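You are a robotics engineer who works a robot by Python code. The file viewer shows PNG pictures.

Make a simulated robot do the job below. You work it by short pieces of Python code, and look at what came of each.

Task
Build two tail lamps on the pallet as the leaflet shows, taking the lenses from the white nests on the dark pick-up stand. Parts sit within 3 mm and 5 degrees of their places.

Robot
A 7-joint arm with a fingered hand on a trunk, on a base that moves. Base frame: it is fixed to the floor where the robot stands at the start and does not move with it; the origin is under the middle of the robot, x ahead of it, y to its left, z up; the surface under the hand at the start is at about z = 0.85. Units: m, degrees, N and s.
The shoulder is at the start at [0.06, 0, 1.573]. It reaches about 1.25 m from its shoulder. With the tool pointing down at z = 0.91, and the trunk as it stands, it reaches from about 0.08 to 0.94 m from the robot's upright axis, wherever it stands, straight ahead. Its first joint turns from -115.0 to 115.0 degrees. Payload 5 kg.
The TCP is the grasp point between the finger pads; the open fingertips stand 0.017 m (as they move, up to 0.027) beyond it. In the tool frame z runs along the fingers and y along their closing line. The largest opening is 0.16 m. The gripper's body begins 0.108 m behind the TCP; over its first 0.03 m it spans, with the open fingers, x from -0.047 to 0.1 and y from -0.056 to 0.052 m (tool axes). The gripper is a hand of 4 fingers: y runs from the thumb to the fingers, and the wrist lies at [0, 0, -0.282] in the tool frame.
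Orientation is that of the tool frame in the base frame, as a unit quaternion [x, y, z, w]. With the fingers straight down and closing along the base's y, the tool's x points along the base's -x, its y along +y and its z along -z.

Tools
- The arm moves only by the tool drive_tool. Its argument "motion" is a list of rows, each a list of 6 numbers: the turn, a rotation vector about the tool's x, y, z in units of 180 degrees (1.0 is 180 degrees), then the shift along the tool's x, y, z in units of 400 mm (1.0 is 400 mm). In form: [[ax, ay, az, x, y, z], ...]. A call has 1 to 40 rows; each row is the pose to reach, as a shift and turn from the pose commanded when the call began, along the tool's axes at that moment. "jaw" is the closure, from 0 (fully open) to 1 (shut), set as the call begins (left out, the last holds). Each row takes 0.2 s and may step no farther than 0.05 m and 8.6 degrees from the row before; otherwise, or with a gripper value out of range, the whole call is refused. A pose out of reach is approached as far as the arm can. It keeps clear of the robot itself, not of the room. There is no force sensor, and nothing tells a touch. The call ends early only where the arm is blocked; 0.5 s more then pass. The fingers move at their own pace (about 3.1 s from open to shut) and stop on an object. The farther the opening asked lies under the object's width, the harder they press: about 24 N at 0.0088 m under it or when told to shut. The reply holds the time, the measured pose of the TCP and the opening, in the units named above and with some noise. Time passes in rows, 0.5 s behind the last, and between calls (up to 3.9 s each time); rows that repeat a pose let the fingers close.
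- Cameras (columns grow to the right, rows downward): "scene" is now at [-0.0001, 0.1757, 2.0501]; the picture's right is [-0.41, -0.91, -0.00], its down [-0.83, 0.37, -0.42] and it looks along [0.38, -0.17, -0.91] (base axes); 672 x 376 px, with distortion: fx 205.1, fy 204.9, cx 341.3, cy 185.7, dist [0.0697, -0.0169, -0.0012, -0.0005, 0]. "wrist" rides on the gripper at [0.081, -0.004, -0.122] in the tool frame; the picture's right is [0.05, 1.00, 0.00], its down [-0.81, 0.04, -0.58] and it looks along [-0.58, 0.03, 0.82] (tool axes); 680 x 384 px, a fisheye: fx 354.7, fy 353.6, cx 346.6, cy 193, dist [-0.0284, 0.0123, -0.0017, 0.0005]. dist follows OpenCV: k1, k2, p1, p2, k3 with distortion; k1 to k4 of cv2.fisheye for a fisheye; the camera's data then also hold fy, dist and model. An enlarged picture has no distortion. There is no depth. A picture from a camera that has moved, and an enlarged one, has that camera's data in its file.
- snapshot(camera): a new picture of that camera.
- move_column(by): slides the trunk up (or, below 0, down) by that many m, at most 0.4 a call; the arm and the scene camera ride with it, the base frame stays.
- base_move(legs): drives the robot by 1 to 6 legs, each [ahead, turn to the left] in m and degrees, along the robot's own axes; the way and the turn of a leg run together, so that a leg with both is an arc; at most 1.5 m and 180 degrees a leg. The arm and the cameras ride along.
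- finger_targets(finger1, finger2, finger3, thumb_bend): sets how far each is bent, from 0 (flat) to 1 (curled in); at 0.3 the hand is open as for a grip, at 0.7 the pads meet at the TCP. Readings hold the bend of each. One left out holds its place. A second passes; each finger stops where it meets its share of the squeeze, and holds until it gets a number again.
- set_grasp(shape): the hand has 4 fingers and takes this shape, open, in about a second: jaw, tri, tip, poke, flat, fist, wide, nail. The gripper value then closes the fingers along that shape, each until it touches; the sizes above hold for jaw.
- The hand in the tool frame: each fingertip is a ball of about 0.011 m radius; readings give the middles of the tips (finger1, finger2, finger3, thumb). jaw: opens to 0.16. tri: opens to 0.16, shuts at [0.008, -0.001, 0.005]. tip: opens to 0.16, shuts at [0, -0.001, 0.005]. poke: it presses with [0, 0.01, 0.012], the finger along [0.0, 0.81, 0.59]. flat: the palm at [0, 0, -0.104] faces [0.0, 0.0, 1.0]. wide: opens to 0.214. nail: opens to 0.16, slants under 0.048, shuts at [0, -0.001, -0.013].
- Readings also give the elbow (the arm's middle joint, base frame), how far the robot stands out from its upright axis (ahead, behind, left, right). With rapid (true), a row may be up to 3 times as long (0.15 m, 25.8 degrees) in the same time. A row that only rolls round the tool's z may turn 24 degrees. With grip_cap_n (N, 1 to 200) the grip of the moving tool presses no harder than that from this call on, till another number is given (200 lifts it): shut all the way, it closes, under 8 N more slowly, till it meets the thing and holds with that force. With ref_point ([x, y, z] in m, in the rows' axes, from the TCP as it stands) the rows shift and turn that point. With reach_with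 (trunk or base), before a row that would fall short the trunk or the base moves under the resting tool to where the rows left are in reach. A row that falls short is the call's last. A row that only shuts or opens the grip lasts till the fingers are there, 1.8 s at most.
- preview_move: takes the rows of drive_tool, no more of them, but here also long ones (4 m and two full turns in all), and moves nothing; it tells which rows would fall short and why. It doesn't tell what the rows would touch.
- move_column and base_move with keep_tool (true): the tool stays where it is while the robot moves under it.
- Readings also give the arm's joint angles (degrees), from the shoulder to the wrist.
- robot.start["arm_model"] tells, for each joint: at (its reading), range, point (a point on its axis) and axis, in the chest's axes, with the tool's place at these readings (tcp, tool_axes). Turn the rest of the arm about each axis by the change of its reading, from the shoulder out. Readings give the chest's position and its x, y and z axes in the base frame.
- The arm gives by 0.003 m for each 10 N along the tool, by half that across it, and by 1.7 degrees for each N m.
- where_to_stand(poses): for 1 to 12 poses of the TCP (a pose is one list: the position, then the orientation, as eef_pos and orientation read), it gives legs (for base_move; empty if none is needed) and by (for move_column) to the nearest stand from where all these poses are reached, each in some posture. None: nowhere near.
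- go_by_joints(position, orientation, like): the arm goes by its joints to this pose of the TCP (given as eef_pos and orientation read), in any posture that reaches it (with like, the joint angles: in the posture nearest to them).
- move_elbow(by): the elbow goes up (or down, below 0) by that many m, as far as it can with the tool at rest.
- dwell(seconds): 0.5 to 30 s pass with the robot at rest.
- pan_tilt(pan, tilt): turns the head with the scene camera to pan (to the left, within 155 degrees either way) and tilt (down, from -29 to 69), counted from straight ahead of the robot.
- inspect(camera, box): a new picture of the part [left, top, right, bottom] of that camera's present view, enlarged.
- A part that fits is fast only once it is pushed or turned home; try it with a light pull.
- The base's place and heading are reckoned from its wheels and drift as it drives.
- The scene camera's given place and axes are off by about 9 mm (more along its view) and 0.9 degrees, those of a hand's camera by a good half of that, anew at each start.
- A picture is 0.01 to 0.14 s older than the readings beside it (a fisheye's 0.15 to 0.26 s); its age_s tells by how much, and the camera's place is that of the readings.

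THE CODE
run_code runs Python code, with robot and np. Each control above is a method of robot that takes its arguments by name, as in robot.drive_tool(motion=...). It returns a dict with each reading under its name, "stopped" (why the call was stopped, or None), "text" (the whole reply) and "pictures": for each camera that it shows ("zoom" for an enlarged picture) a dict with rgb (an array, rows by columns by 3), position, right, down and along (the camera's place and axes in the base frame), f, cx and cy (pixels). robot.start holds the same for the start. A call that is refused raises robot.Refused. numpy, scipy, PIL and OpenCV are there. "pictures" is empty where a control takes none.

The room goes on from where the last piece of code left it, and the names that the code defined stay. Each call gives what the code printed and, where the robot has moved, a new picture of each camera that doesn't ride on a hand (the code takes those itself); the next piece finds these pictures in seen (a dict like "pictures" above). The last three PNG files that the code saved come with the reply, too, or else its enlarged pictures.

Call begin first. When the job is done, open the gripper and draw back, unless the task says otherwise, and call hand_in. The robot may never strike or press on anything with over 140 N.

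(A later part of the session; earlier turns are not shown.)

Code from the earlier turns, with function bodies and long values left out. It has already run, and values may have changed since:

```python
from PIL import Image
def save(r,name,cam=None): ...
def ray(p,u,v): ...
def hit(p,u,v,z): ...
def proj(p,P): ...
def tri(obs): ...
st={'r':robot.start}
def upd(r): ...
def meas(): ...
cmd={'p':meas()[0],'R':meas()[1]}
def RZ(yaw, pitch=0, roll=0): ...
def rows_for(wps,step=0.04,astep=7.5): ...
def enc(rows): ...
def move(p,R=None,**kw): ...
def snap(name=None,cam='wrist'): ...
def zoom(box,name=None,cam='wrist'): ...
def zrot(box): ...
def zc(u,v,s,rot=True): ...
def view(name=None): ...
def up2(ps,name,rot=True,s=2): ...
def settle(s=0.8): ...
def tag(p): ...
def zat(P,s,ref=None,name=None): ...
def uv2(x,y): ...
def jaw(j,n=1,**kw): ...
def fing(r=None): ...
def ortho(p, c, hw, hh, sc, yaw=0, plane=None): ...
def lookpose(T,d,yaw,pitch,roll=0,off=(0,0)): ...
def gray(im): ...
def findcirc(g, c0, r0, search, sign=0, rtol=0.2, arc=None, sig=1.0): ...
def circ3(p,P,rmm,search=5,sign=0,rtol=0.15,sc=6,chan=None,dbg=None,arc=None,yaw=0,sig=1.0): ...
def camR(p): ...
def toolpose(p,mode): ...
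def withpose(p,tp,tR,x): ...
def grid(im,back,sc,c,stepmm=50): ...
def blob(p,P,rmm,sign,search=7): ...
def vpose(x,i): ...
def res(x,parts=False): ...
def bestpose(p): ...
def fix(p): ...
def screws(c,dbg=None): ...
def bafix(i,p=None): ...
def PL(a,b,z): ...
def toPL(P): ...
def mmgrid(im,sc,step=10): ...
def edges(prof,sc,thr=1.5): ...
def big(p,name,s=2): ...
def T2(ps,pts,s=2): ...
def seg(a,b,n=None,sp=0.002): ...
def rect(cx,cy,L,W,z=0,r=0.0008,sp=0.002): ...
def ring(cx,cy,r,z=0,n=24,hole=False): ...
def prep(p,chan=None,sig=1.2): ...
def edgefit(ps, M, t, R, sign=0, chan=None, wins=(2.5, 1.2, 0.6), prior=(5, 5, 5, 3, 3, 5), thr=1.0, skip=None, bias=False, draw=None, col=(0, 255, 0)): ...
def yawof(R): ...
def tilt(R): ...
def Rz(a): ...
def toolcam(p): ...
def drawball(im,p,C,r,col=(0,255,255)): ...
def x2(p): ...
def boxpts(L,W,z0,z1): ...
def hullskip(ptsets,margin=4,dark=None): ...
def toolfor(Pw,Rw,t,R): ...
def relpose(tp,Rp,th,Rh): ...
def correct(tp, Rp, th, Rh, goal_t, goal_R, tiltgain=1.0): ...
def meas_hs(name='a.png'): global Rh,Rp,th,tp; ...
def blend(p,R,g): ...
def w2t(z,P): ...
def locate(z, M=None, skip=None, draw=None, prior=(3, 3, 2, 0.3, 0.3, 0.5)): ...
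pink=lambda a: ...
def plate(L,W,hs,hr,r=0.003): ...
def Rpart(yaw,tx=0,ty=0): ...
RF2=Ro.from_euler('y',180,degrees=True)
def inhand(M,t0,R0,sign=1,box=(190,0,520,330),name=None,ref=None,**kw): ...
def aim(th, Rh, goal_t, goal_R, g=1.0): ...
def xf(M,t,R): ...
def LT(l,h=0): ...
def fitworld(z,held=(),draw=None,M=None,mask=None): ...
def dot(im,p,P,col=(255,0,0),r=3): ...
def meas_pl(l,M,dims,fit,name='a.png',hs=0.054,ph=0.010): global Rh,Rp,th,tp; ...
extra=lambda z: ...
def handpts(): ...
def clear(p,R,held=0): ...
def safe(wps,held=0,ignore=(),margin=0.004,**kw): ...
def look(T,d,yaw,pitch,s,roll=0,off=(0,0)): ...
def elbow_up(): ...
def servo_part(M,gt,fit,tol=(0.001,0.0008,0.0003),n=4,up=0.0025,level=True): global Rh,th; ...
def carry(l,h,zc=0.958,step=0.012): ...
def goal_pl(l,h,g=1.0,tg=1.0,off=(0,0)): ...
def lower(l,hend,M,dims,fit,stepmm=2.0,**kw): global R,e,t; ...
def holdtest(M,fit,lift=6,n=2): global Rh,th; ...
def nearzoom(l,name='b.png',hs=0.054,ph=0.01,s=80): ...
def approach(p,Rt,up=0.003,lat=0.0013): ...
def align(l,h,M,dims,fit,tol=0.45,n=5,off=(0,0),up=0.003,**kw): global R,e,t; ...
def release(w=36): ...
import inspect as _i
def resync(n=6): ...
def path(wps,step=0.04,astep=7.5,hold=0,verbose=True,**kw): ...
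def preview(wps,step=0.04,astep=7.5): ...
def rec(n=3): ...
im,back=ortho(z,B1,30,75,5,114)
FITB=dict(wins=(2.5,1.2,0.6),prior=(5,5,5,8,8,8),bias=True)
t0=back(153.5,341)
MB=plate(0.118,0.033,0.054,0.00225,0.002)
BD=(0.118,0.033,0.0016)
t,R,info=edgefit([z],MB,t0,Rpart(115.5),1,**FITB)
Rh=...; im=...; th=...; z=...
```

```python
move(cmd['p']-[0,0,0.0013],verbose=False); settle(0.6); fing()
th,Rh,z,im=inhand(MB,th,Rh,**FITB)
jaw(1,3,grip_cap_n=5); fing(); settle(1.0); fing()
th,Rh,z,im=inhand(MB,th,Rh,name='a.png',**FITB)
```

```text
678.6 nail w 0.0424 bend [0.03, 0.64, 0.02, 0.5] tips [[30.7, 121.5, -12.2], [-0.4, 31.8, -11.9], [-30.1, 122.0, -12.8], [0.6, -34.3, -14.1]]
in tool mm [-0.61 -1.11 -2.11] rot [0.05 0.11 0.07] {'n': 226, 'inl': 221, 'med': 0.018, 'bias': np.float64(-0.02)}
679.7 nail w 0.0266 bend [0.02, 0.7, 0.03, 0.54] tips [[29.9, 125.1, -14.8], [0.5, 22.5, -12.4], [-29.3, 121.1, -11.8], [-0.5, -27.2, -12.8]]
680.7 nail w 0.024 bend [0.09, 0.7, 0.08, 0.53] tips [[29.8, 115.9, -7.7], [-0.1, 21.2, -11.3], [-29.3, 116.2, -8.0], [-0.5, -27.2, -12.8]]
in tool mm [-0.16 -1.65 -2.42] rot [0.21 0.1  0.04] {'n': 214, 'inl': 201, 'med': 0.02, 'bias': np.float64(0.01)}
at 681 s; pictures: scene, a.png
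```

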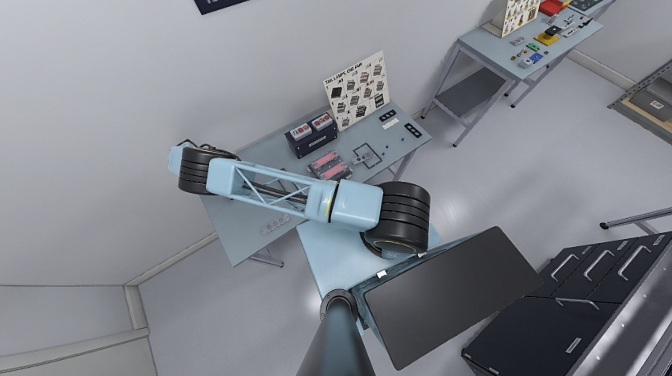

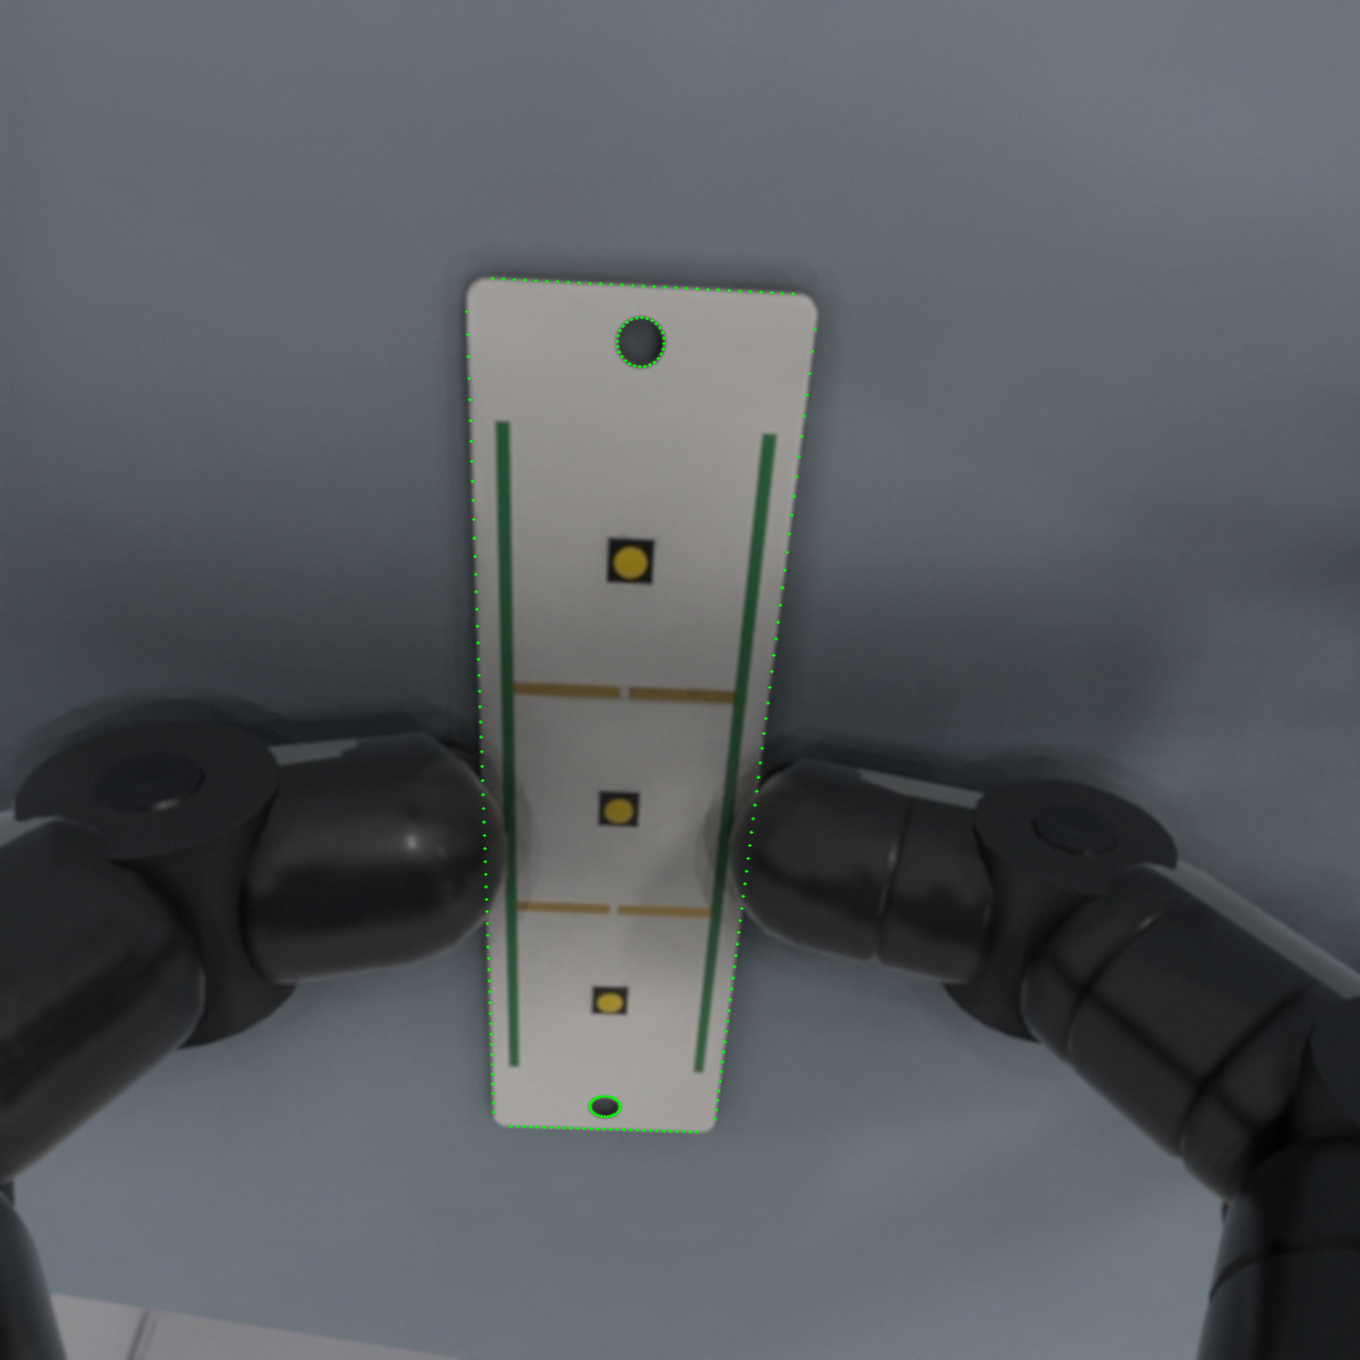

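```python
move(cmd['p']+[0,0,0.004],step=0.004,verbose=False); settle(0.6); fing(); th,Rh,z,im=inhand(MB,th,Rh,**FITB)
holdtest(MB,FITB,lift=5,n=2)
```

```text
682.0 nail w 0.0241 bend [0.14, 0.7, 0.14, 0.53] tips [[30.6, 111.0, -3.7], [-0.1, 21.2, -11.3], [-29.3, 110.2, -4.1], [-0.5, -27.2, -12.8]]
in tool mm [-0.06 -1.74 -2.25] rot [0.81 0.15 0.04] {'n': 214, 'inl': 208, 'med': 0.024, 'bias': np.float64(0.03)}
683.9 nail w 0.0241 bend [0.18, 0.7, 0.18, 0.53] tips [[30.5, 105.9, -1.5], [-0.1, 21.2, -11.3], [-29.3, 106.4, -0.9], [-0.5, -27.2, -12.8]]
in tool mm [-0.01 -1.75 -2.27] rot [0.78 0.11 0.05] {'n': 216, 'inl': 210, 'med': 0.025, 'bias': np.float64(0.04)}
689.4 nail w 0.0241 bend [0.21, 0.7, 0.21, 0.53] tips [[29.7, 102.0, 0.3], [-0.2, 21.1, -12.0], [-30.1, 101.6, 1.0], [-0.5, -27.2, -12.8]]
in tool mm [-0.02 -2.14 -2.32] rot [-1.06  0.08  0.03] {'n': 216, 'inl': 210, 'med': 0.023, 'bias': np.float64(0.05)}
695.0 nail w 0.0243 bend [0.21, 0.7, 0.21, 0.53] tips [[29.6, 102.1, 0.5], [0.0, 22.2, -11.9], [-30.1, 101.6, 1.0], [-0.5, -27.2, -12.8]]
in tool mm [-0.03 -1.78 -2.41] rot [-0.44  0.07  0.03] {'n': 215, 'inl': 209, 'med': 0.023, 'bias': np.float64(0.05)}
at 695 s; pictures: scene, a.png
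```

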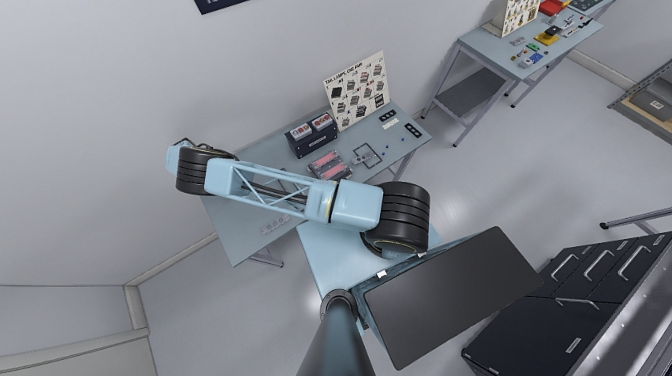

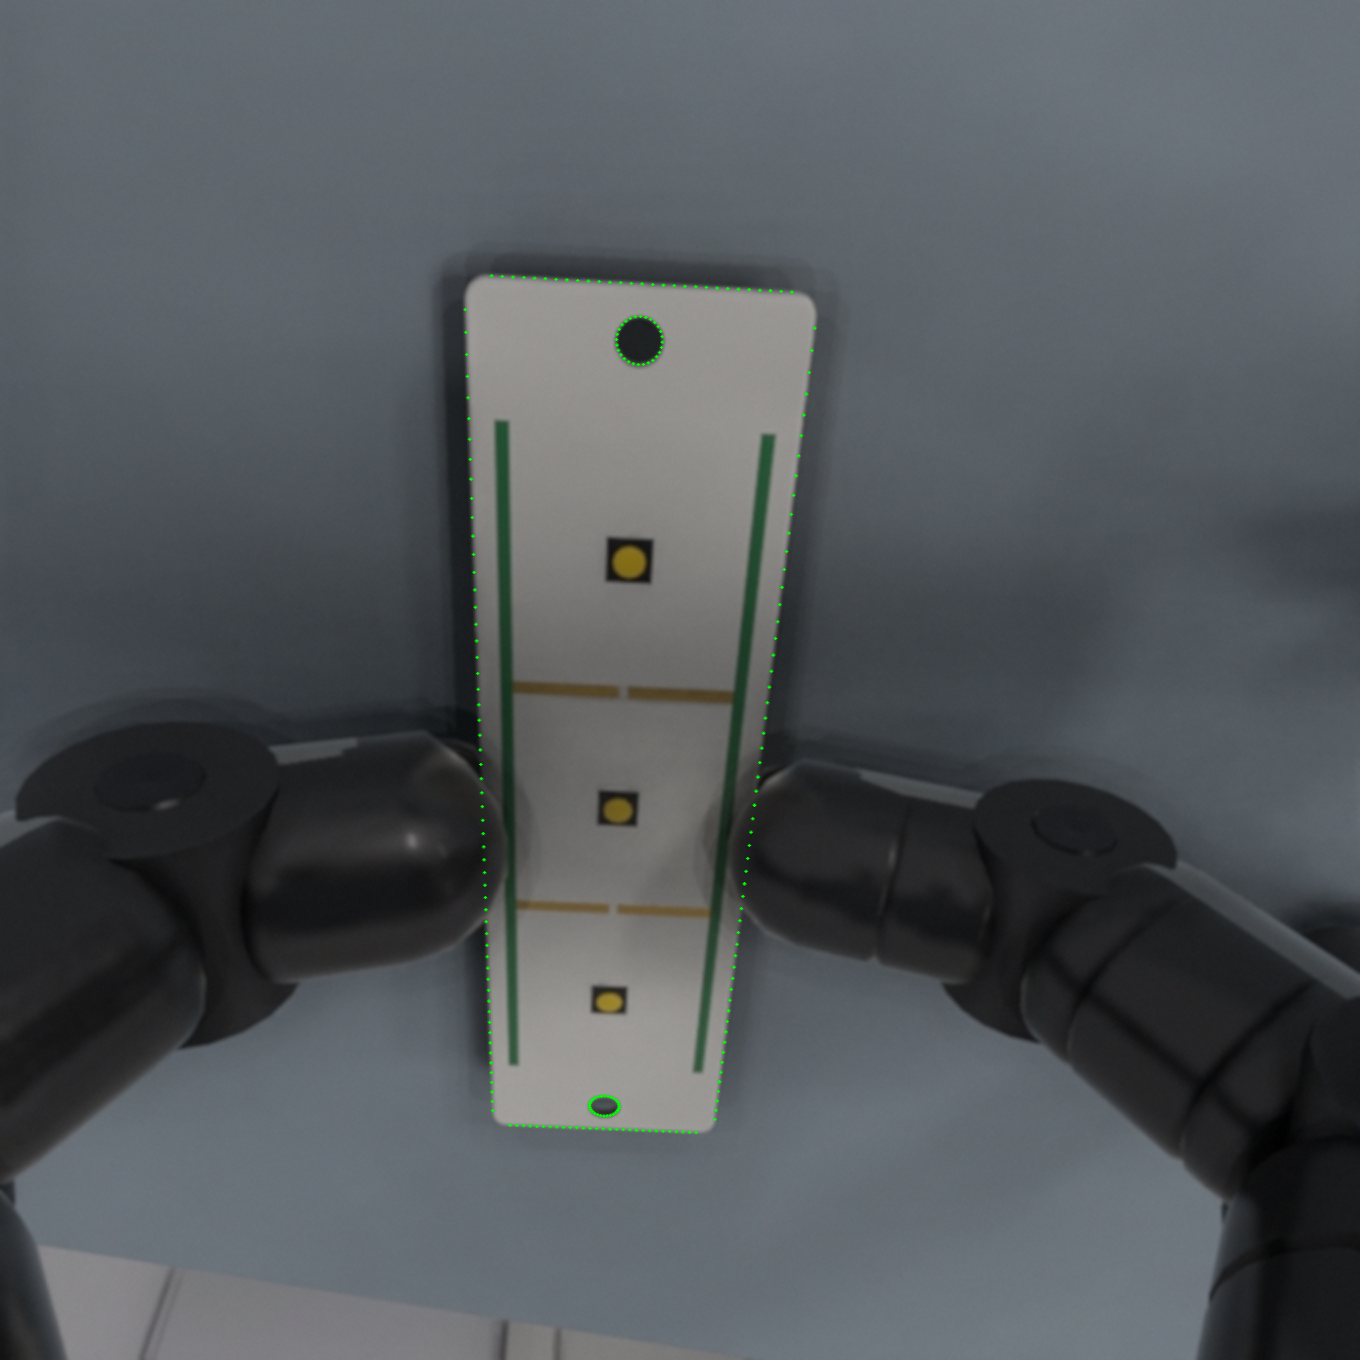

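```python
move(cmd['p']+[0,0,0.012],step=0.004); settle(3); fing(); th,Rh,z,im=inhand(MB,th,Rh,**FITB)
path([([0.62,0.44,0.870],RZ(106))],step=0.012,astep=2.5); settle(3); fing(); th,Rh,z,im=inhand(MB,th,Rh,**FITB)
path([([0.52,0.36,0.875],RZ(100.5))],step=0.012,astep=2.5); settle(6); fing(); th,Rh,z,im=inhand(MB,th,Rh,name='a.png',**FITB)
print(st['r']['joint angles'],st['r']['elbow'])
```

```text
t 696.1 pos [0.7186 0.5539 0.8669] err mm [ 0.9  0.1 -0.1] rot err [ 0.18  0.29 -0.03] w 0.0243
699.1 nail w 0.0243 bend [0.23, 0.7, 0.23, 0.53] tips [[29.5, 99.6, 2.1], [0.0, 22.2, -11.9], [-30.2, 100.4, 2.0], [-0.5, -27.2, -12.8]]
in tool mm [ 0.01 -1.76 -2.43] rot [-0.44  0.05  0.03] {'n': 216, 'inl': 209, 'med': 0.03, 'bias': np.float64(0.04)}
t 702.0 pos [0.6206 0.4386 0.8704] err mm [ 0.6 -1.4  0.4] rot err [-0.07  0.48 -0.15] w 0.0243
705.0 nail w 0.0243 bend [0.23, 0.7, 0.23, 0.53] tips [[29.5, 99.6, 2.1], [0.0, 22.2, -11.9], [-30.2, 100.4, 2.0], [-0.5, -27.2, -12.8]]
in tool mm [ 0.03 -1.72 -2.48] rot [-0.28  0.08  0.06] {'n': 213, 'inl': 209, 'med': 0.027, 'bias': np.float64(0.03)}
t 707.6 pos [0.5201 0.361  0.8759] err mm [0.1 1.  0.9] rot err [0.16 0.01 0.12] w 0.0243
713.6 nail w 0.0243 bend [0.23, 0.7, 0.23, 0.53] tips [[29.5, 99.6, 2.1], [0.0, 22.2, -11.9], [-30.2, 100.4, 2.0], [-0.5, -27.2, -12.8]]
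in tool mm [ 0.03 -1.72 -2.41] rot [-0.24  0.03  0.07] {'n': 212, 'inl': 204, 'med': 0.026, 'bias': np.float64(0.01)}
[-50.9, 64.9, -15.1, 107.1, -122.0, -16.3, -23.3] [0.3644, 0.3596, 1.5932]
at 714 s; pictures: scene, a.png
```

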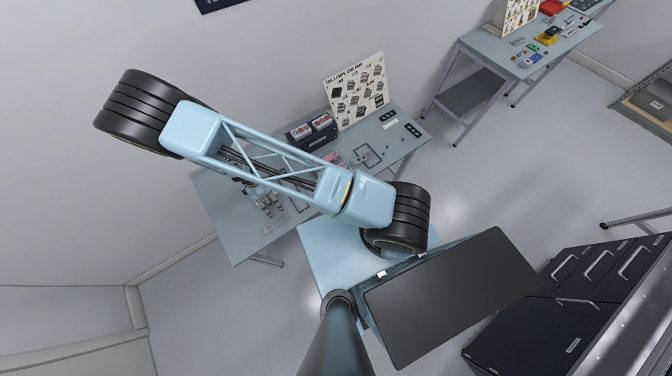

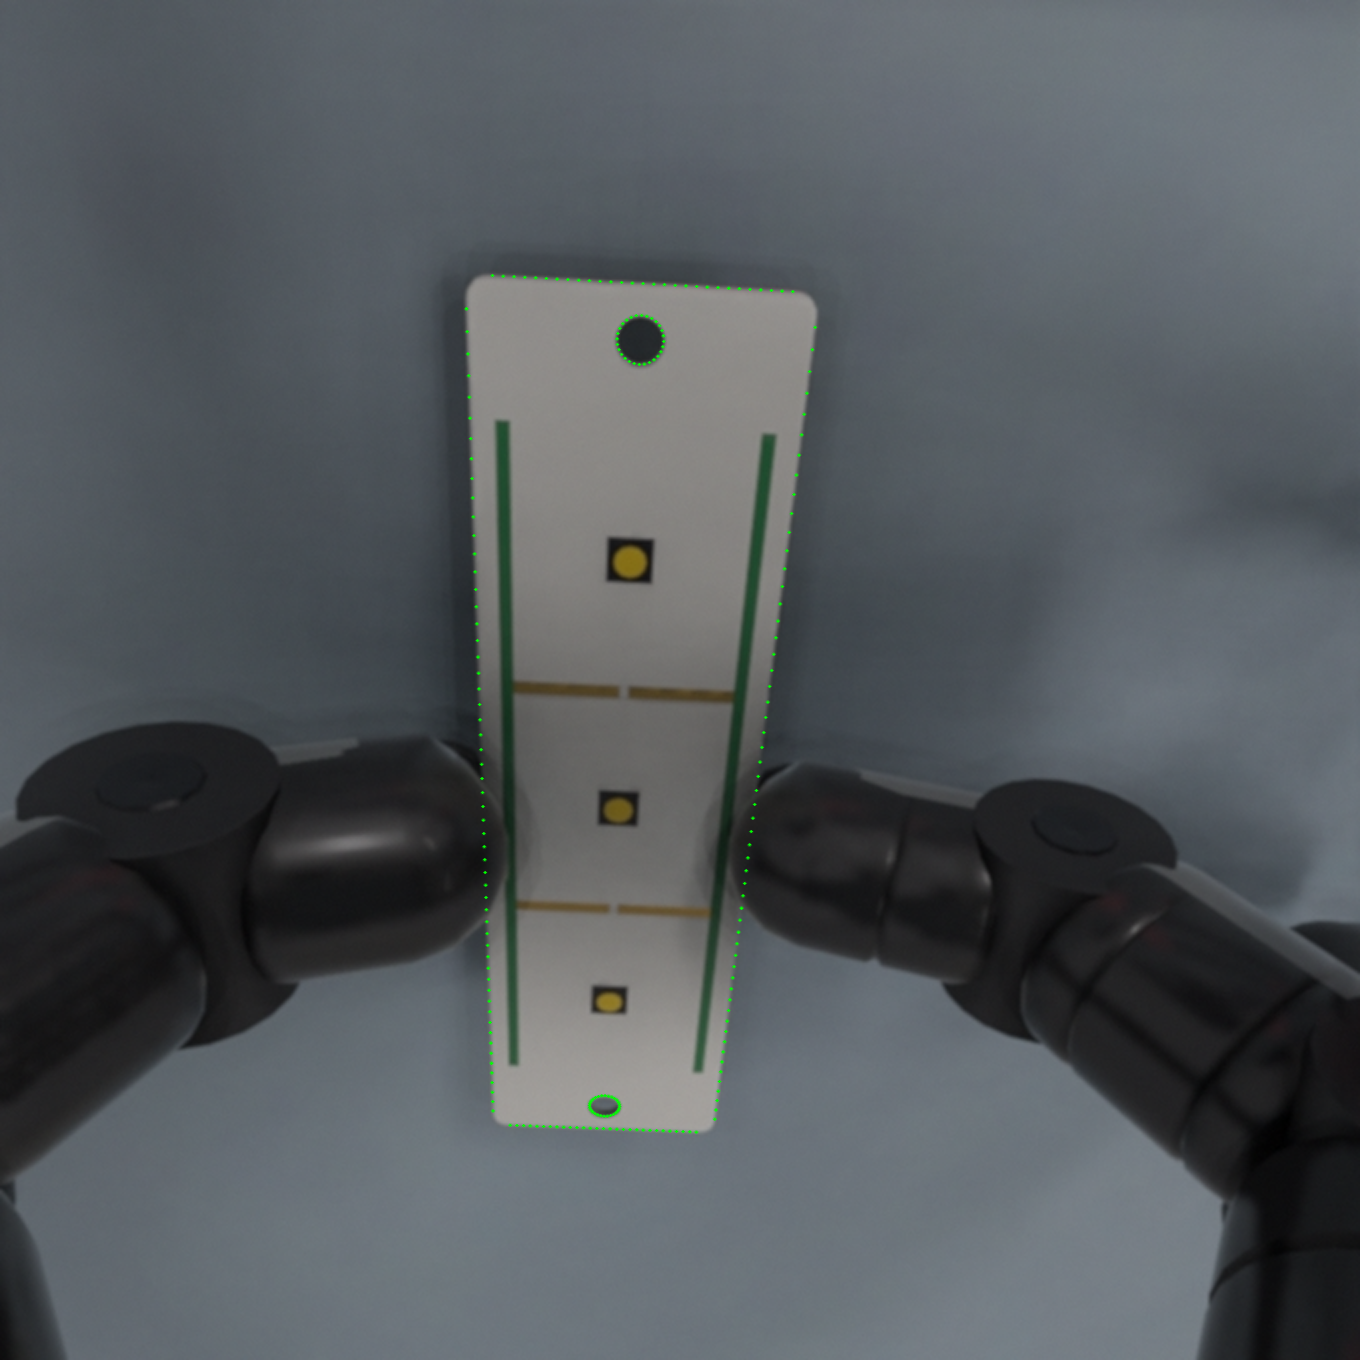

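```python
move([0.52,0.36,0.866],step=0.004,verbose=False)
jaw(1,3,grip_cap_n=2.5); settle(2); fing(); th,Rh,z,im=inhand(MB,th,Rh,**FITB)
jaw(1,3,grip_cap_n=1.5); settle(2); fing(); th,Rh,z,im=inhand(MB,th,Rh,name='a.png',**FITB)
```

```text
717.7 nail w 0.0241 bend [0.12, 0.7, 0.12, 0.53] tips [[30.1, 112.6, -4.8], [-0.3, 21.9, -11.1], [-29.3, 111.7, -4.9], [0.1, -26.4, -13.4]]
in tool mm [-0.01 -1.33 -2.16] rot [0.94 0.04 0.08] {'n': 214, 'inl': 206, 'med': 0.029, 'bias': np.float64(0.03)}
720.7 nail w 0.0236 bend [0.07, 0.7, 0.07, 0.53] tips [[30.2, 119.1, -10.3], [0.1, 21.1, -11.4], [-30.8, 117.0, -8.5], [-0.1, -26.8, -14.3]]
in tool mm [ 0.01 -1.77 -2.01] rot [-0.16  0.06  0.07] {'n': 214, 'inl': 209, 'med': 0.028, 'bias': np.float64(0.02)}
at 721 s; pictures: scene, a.png
```

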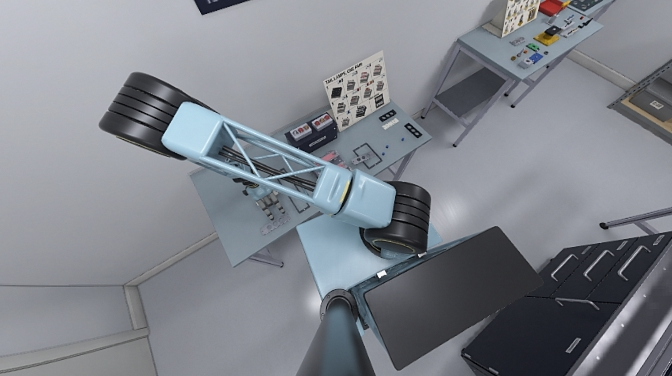

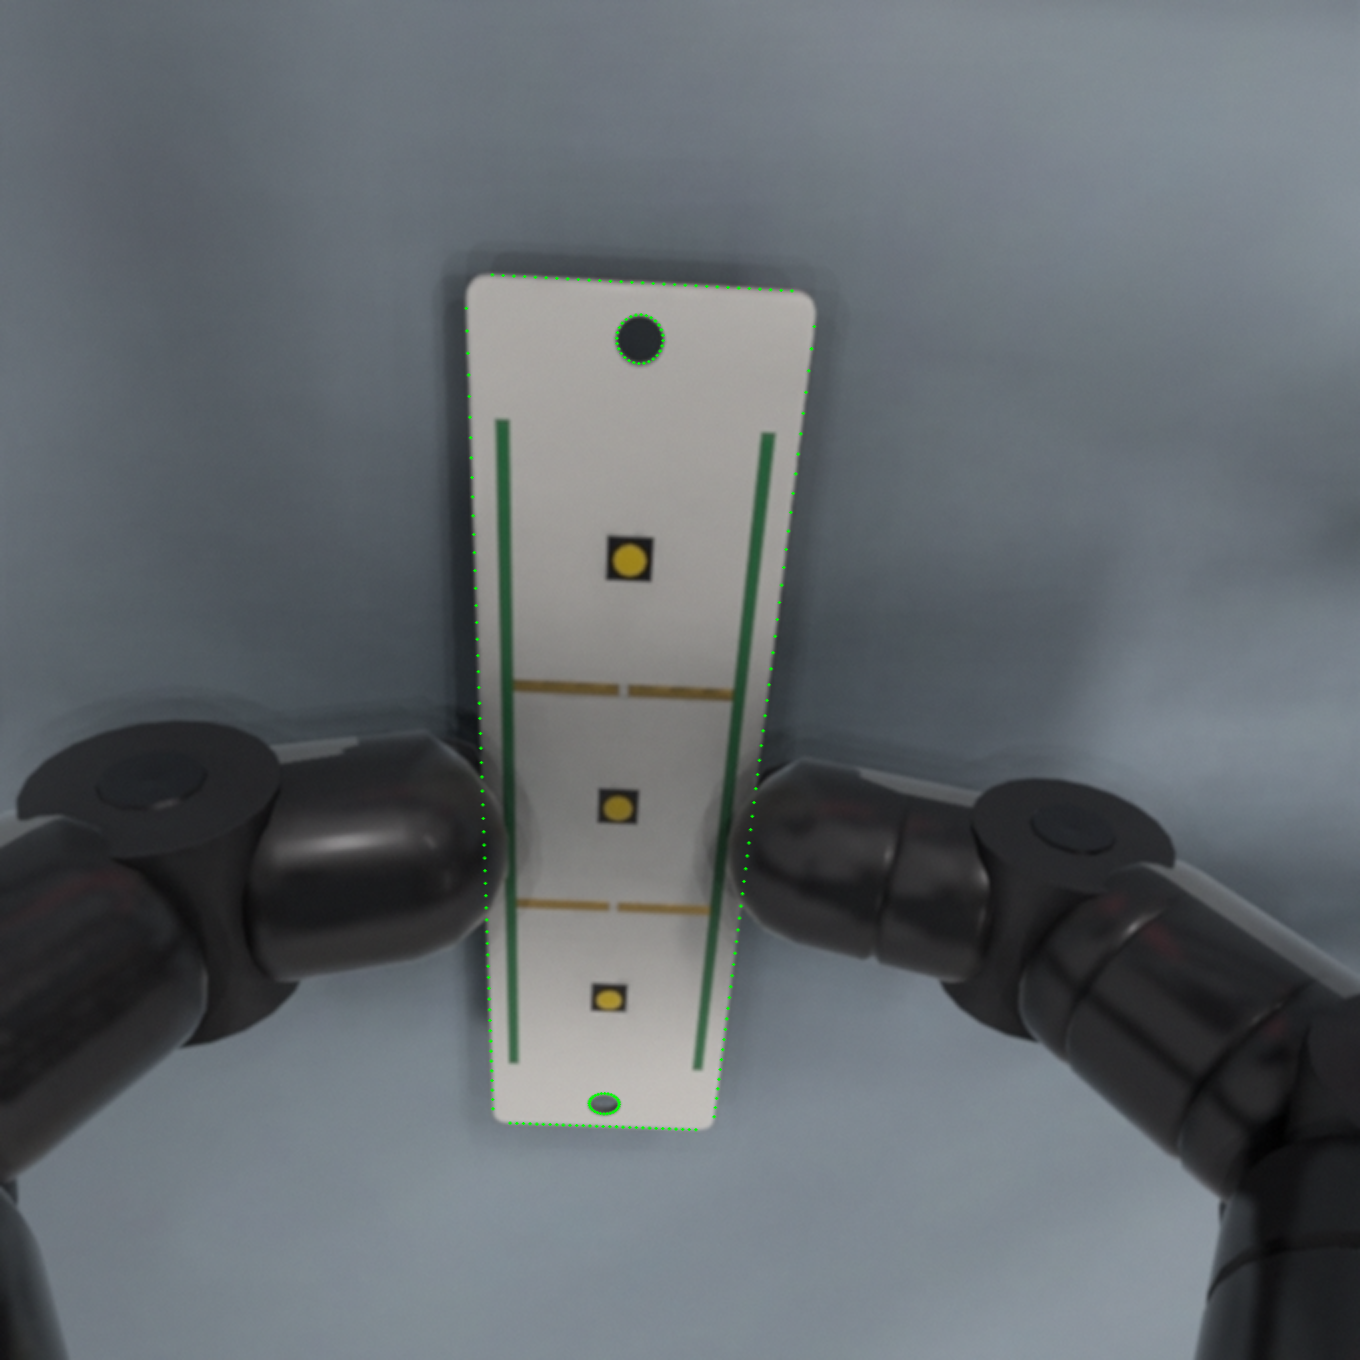

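```python
holdtest(MB,FITB,lift=2,n=4)
```

```text
722.1 nail w 0.0236 bend [0.08, 0.7, 0.07, 0.53] tips [[30.3, 117.1, -8.8], [0.1, 21.1, -11.4], [-30.8, 117.0, -8.5], [-0.1, -26.8, -14.3]]
in tool mm [ 0.02 -1.77 -2.01] rot [-0.12  0.06  0.07] {'n': 212, 'inl': 207, 'med': 0.029, 'bias': np.float64(0.02)}
727.7 nail w 0.0236 bend [0.08, 0.7, 0.07, 0.53] tips [[30.3, 117.1, -8.8], [0.1, 21.1, -11.4], [-30.8, 117.0, -8.5], [-0.1, -26.8, -14.3]]
in tool mm [ 0.01 -1.77 -2.  ] rot [-0.16  0.06  0.07] {'n': 212, 'inl': 207, 'med': 0.029, 'bias': np.float64(0.02)}
733.5 nail w 0.0236 bend [0.08, 0.7, 0.07, 0.53] tips [[30.3, 117.1, -8.8], [0.1, 21.1, -11.4], [-30.8, 117.0, -8.5], [-0.1, -26.8, -14.3]]
in tool mm [ 0.02 -1.76 -2.02] rot [-0.14  0.07  0.08] {'n': 214, 'inl': 208, 'med': 0.027, 'bias': np.float64(0.02)}
739.0 nail w 0.0236 bend [0.08, 0.7, 0.07, 0.53] tips [[30.3, 117.1, -8.8], [0.1, 21.1, -11.4], [-30.8, 117.0, -8.5], [-0.1, -26.8, -14.3]]
in tool mm [ 0.02 -1.77 -2.01] rot [-0.14  0.07  0.08] {'n': 213, 'inl': 207, 'med': 0.028, 'bias': np.float64(0.02)}
744.6 nail w 0.0236 bend [0.08, 0.7, 0.07, 0.53] tips [[30.3, 117.1, -8.8], [0.1, 21.1, -11.4], [-30.8, 117.0, -8.5], [-0.1, -26.8, -14.3]]
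in tool mm [ 0.02 -1.77 -2.  ] rot [-0.14  0.05  0.08] {'n': 213, 'inl': 207, 'med': 0.031, 'bias': np.float64(0.02)}
at 745 s; pictures: scene, a.png
```

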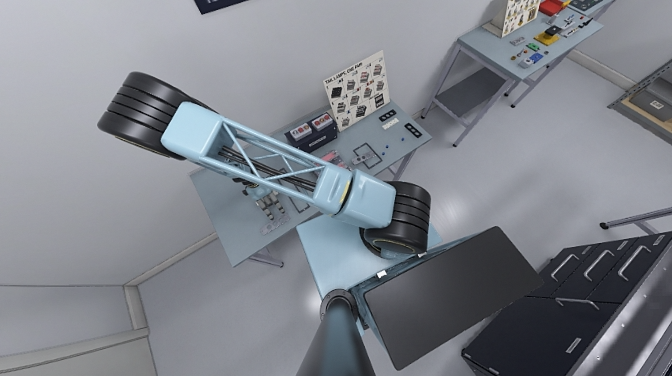

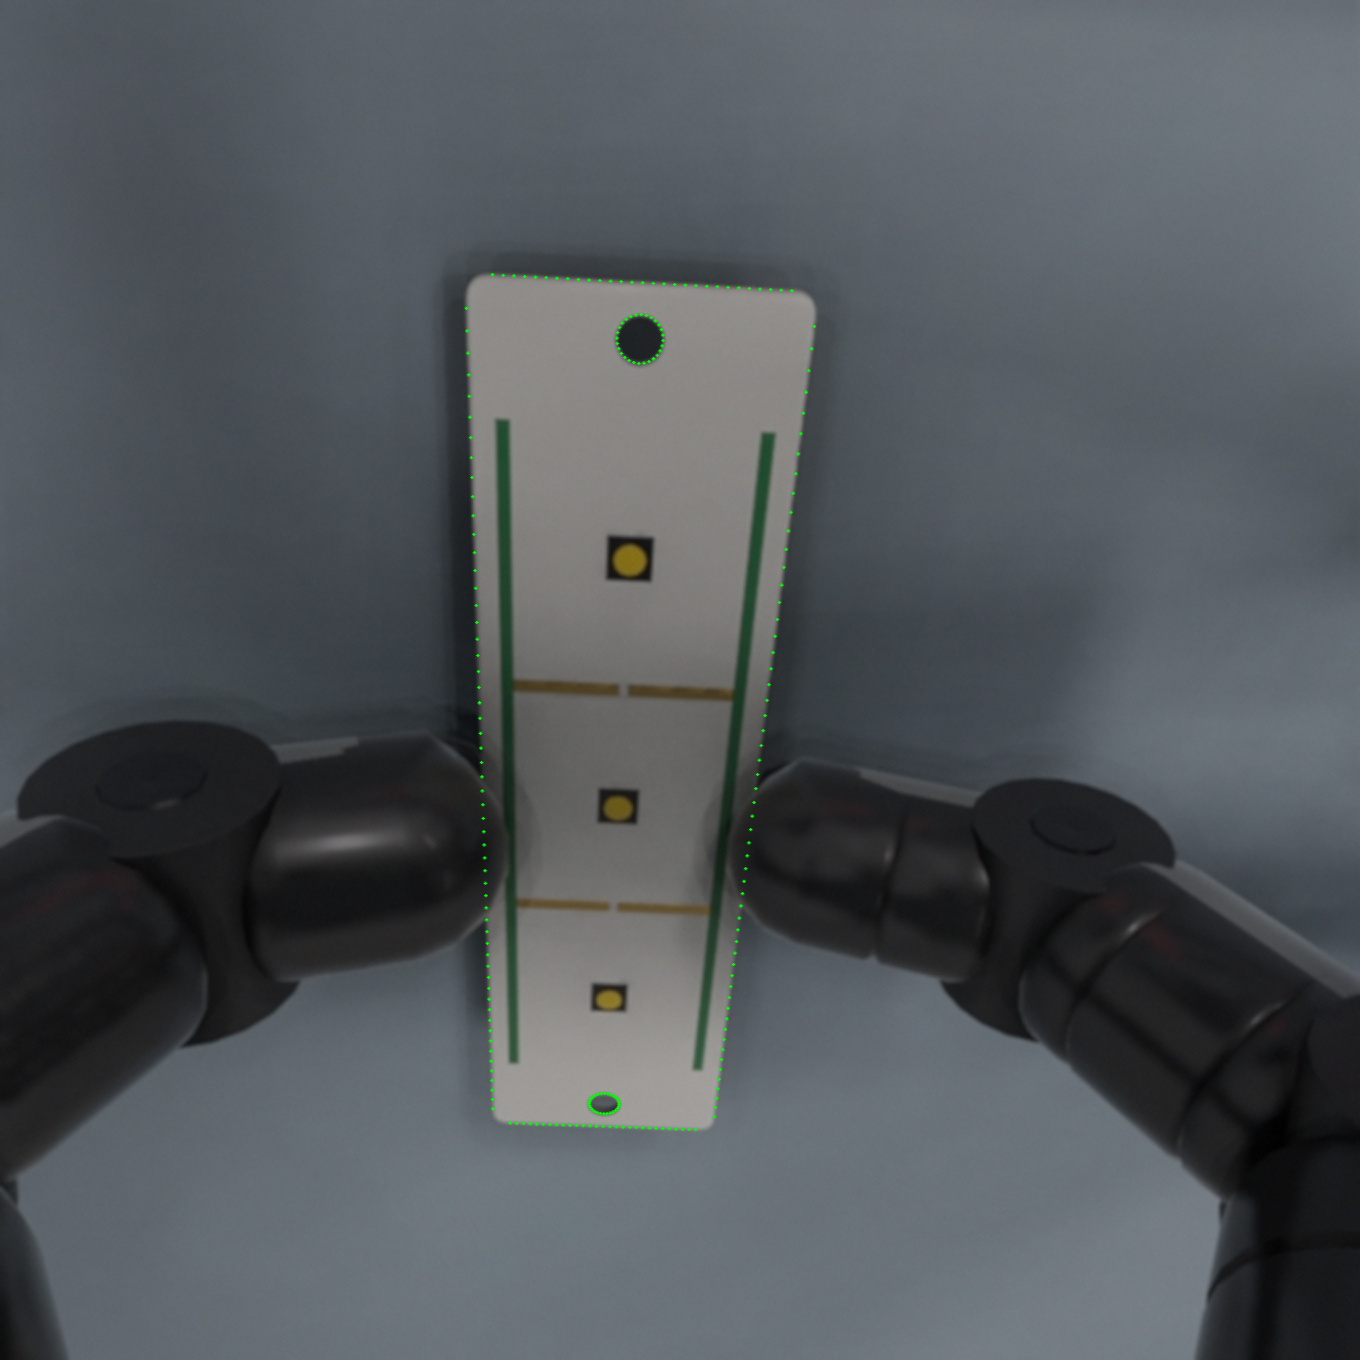

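```python
p,Rt=carry('far',16,zc=0.960); settle(0.8)
print(st['r']['joint angles'],p,meas()[0]-cmd['p'])
t,R,e,z,im=meas_pl('far',MB,BD,FITB)
```

```text
747.0 nail w 0.0236 bend [0.08, 0.7, 0.07, 0.53] tips [[30.3, 117.1, -8.8], [0.1, 21.1, -11.4], [-30.8, 117.0, -8.5], [-0.1, -26.8, -14.3]]
753.7 nail w 0.0236 bend [0.08, 0.7, 0.07, 0.53] tips [[30.3, 117.1, -8.8], [0.1, 21.1, -11.4], [-30.8, 117.0, -8.5], [-0.1, -26.8, -14.3]]
[-10.1, 53.1, -11.2, 119.9, -130.0, -11.8, -56.8] [0.5857 0.0011 0.9256] [ 0.0012  0.0007 -0.0014]
in tool mm [ 0.17 -1.79 -2.15] rot [-0.18  0.03  0.05] {'n': 210, 'inl': 197, 'med': 0.05, 'bias': np.float64(-0.02)}
 lamp frame: centre [ 1.27 -2.01 49.09] rot [ 0.45 -0.17 -0.33] holes (underside) vs pins [[1.28, -1.68, 47.33], [1.28, -2.3, 47.65]] {'n': 256, 'inl': 203, 'med': 0.075, 'bias': np.float64(-0.0)}
at 754 s; pictures: scene, a.png
```

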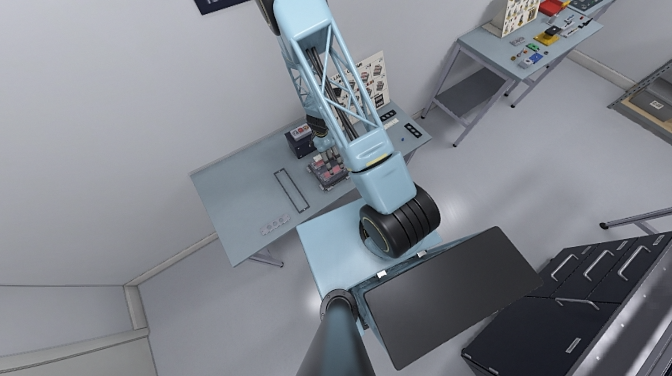

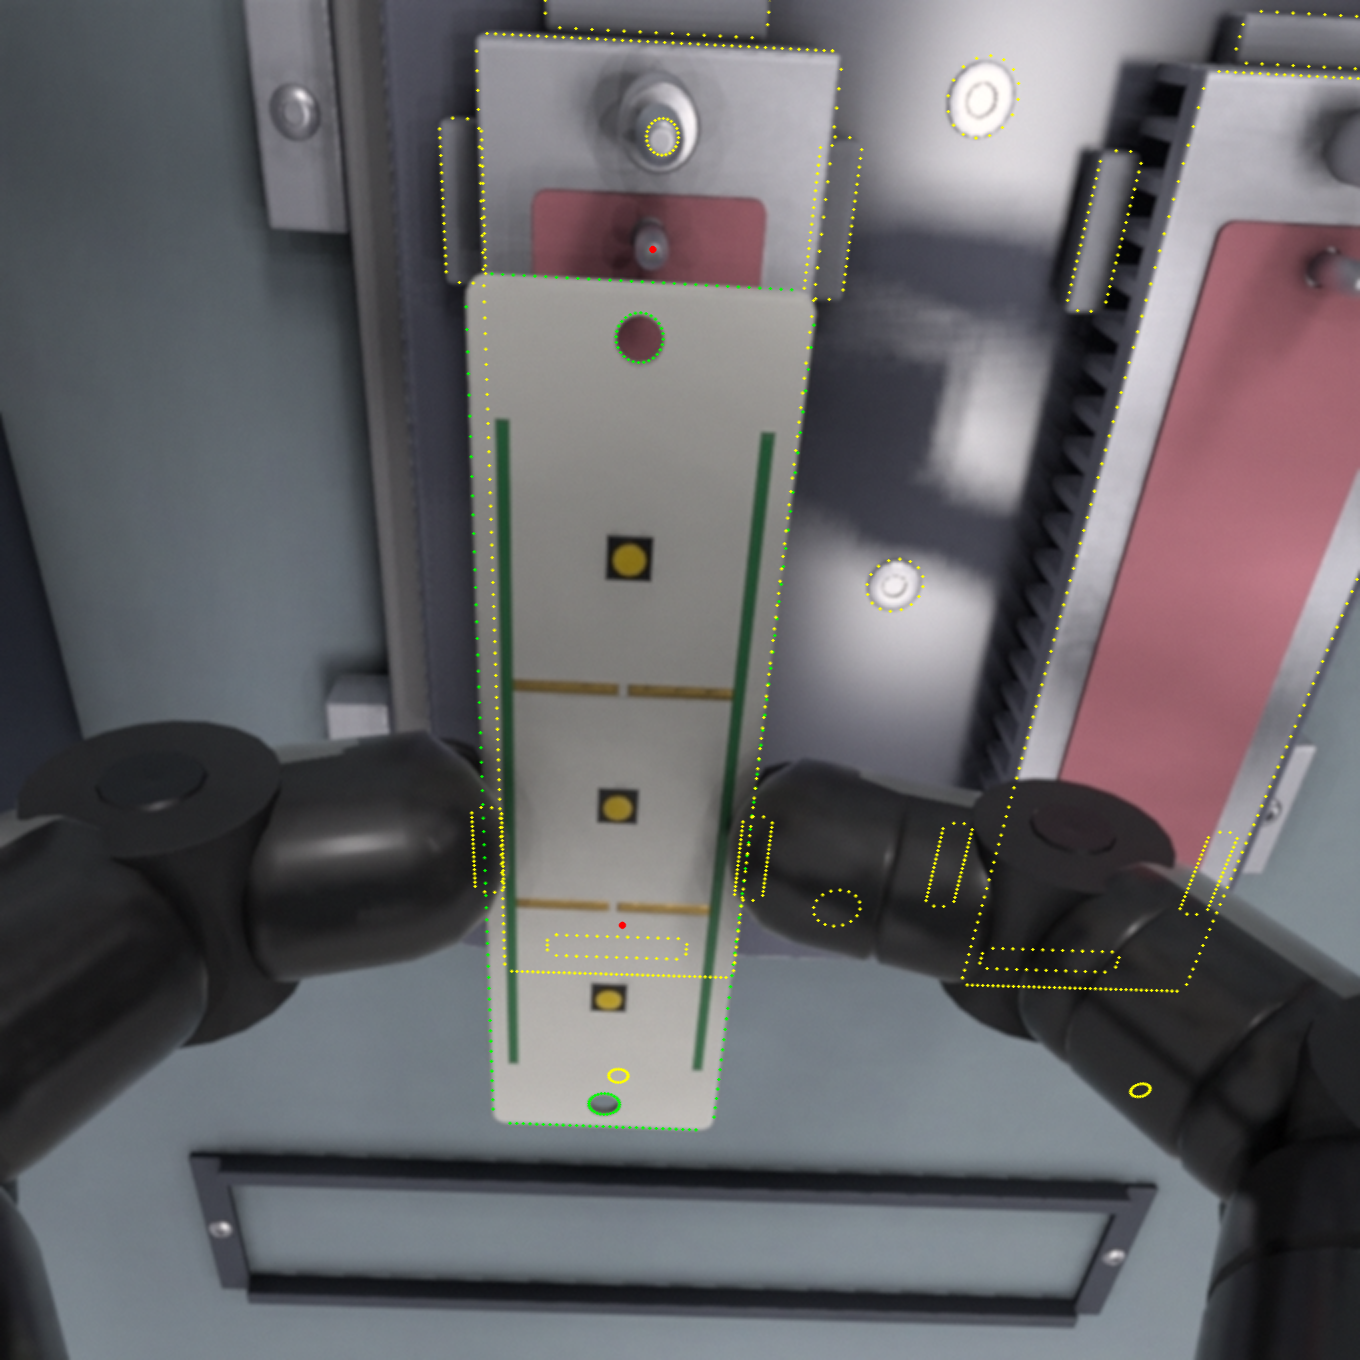

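```python
p,Rt=goal_pl('far',15.5); path([([p[0],p[1],cmd['p'][2]],Rt),(p,Rt)],step=0.008,verbose=False); settle(0.7)
t,R,e,z,im=meas_pl('far',MB,BD,FITB)
print(align('far',13.6,MB,BD,FITB,tol=0.4,off=(0.15,0.1)))
nearzoom('far')
```

```text
in tool mm [-0.05 -1.81 -1.78] rot [-0.16 -0.12  0.08] {'n': 205, 'inl': 188, 'med': 0.049, 'bias': np.float64(0.01)}
 lamp frame: centre [ 0.81  0.9  15.5 ] rot [-0.3   0.17 -0.35] holes (underside) vs pins [[0.8, 1.22, 14.06], [0.8, 0.56, 13.74]] {'n': 366, 'inl': 252, 'med': 0.083, 'bias': np.float64(-0.0)}
in tool mm [-0.08 -1.8  -1.77] rot [-0.15 -0.11  0.08] {'n': 206, 'inl': 192, 'med': 0.051, 'bias': np.float64(0.02)}
 lamp frame: centre [ 0.45  0.26 13.86] rot [-0.36 -0.21  0.05] holes (underside) vs pins [[0.45, 0.2, 12.07], [0.45, 0.3, 12.46]] {'n': 343, 'inl': 254, 'med': 0.084, 'bias': np.float64(-0.0)}
True
at 759 s; pictures: scene, a.png, b.png
```

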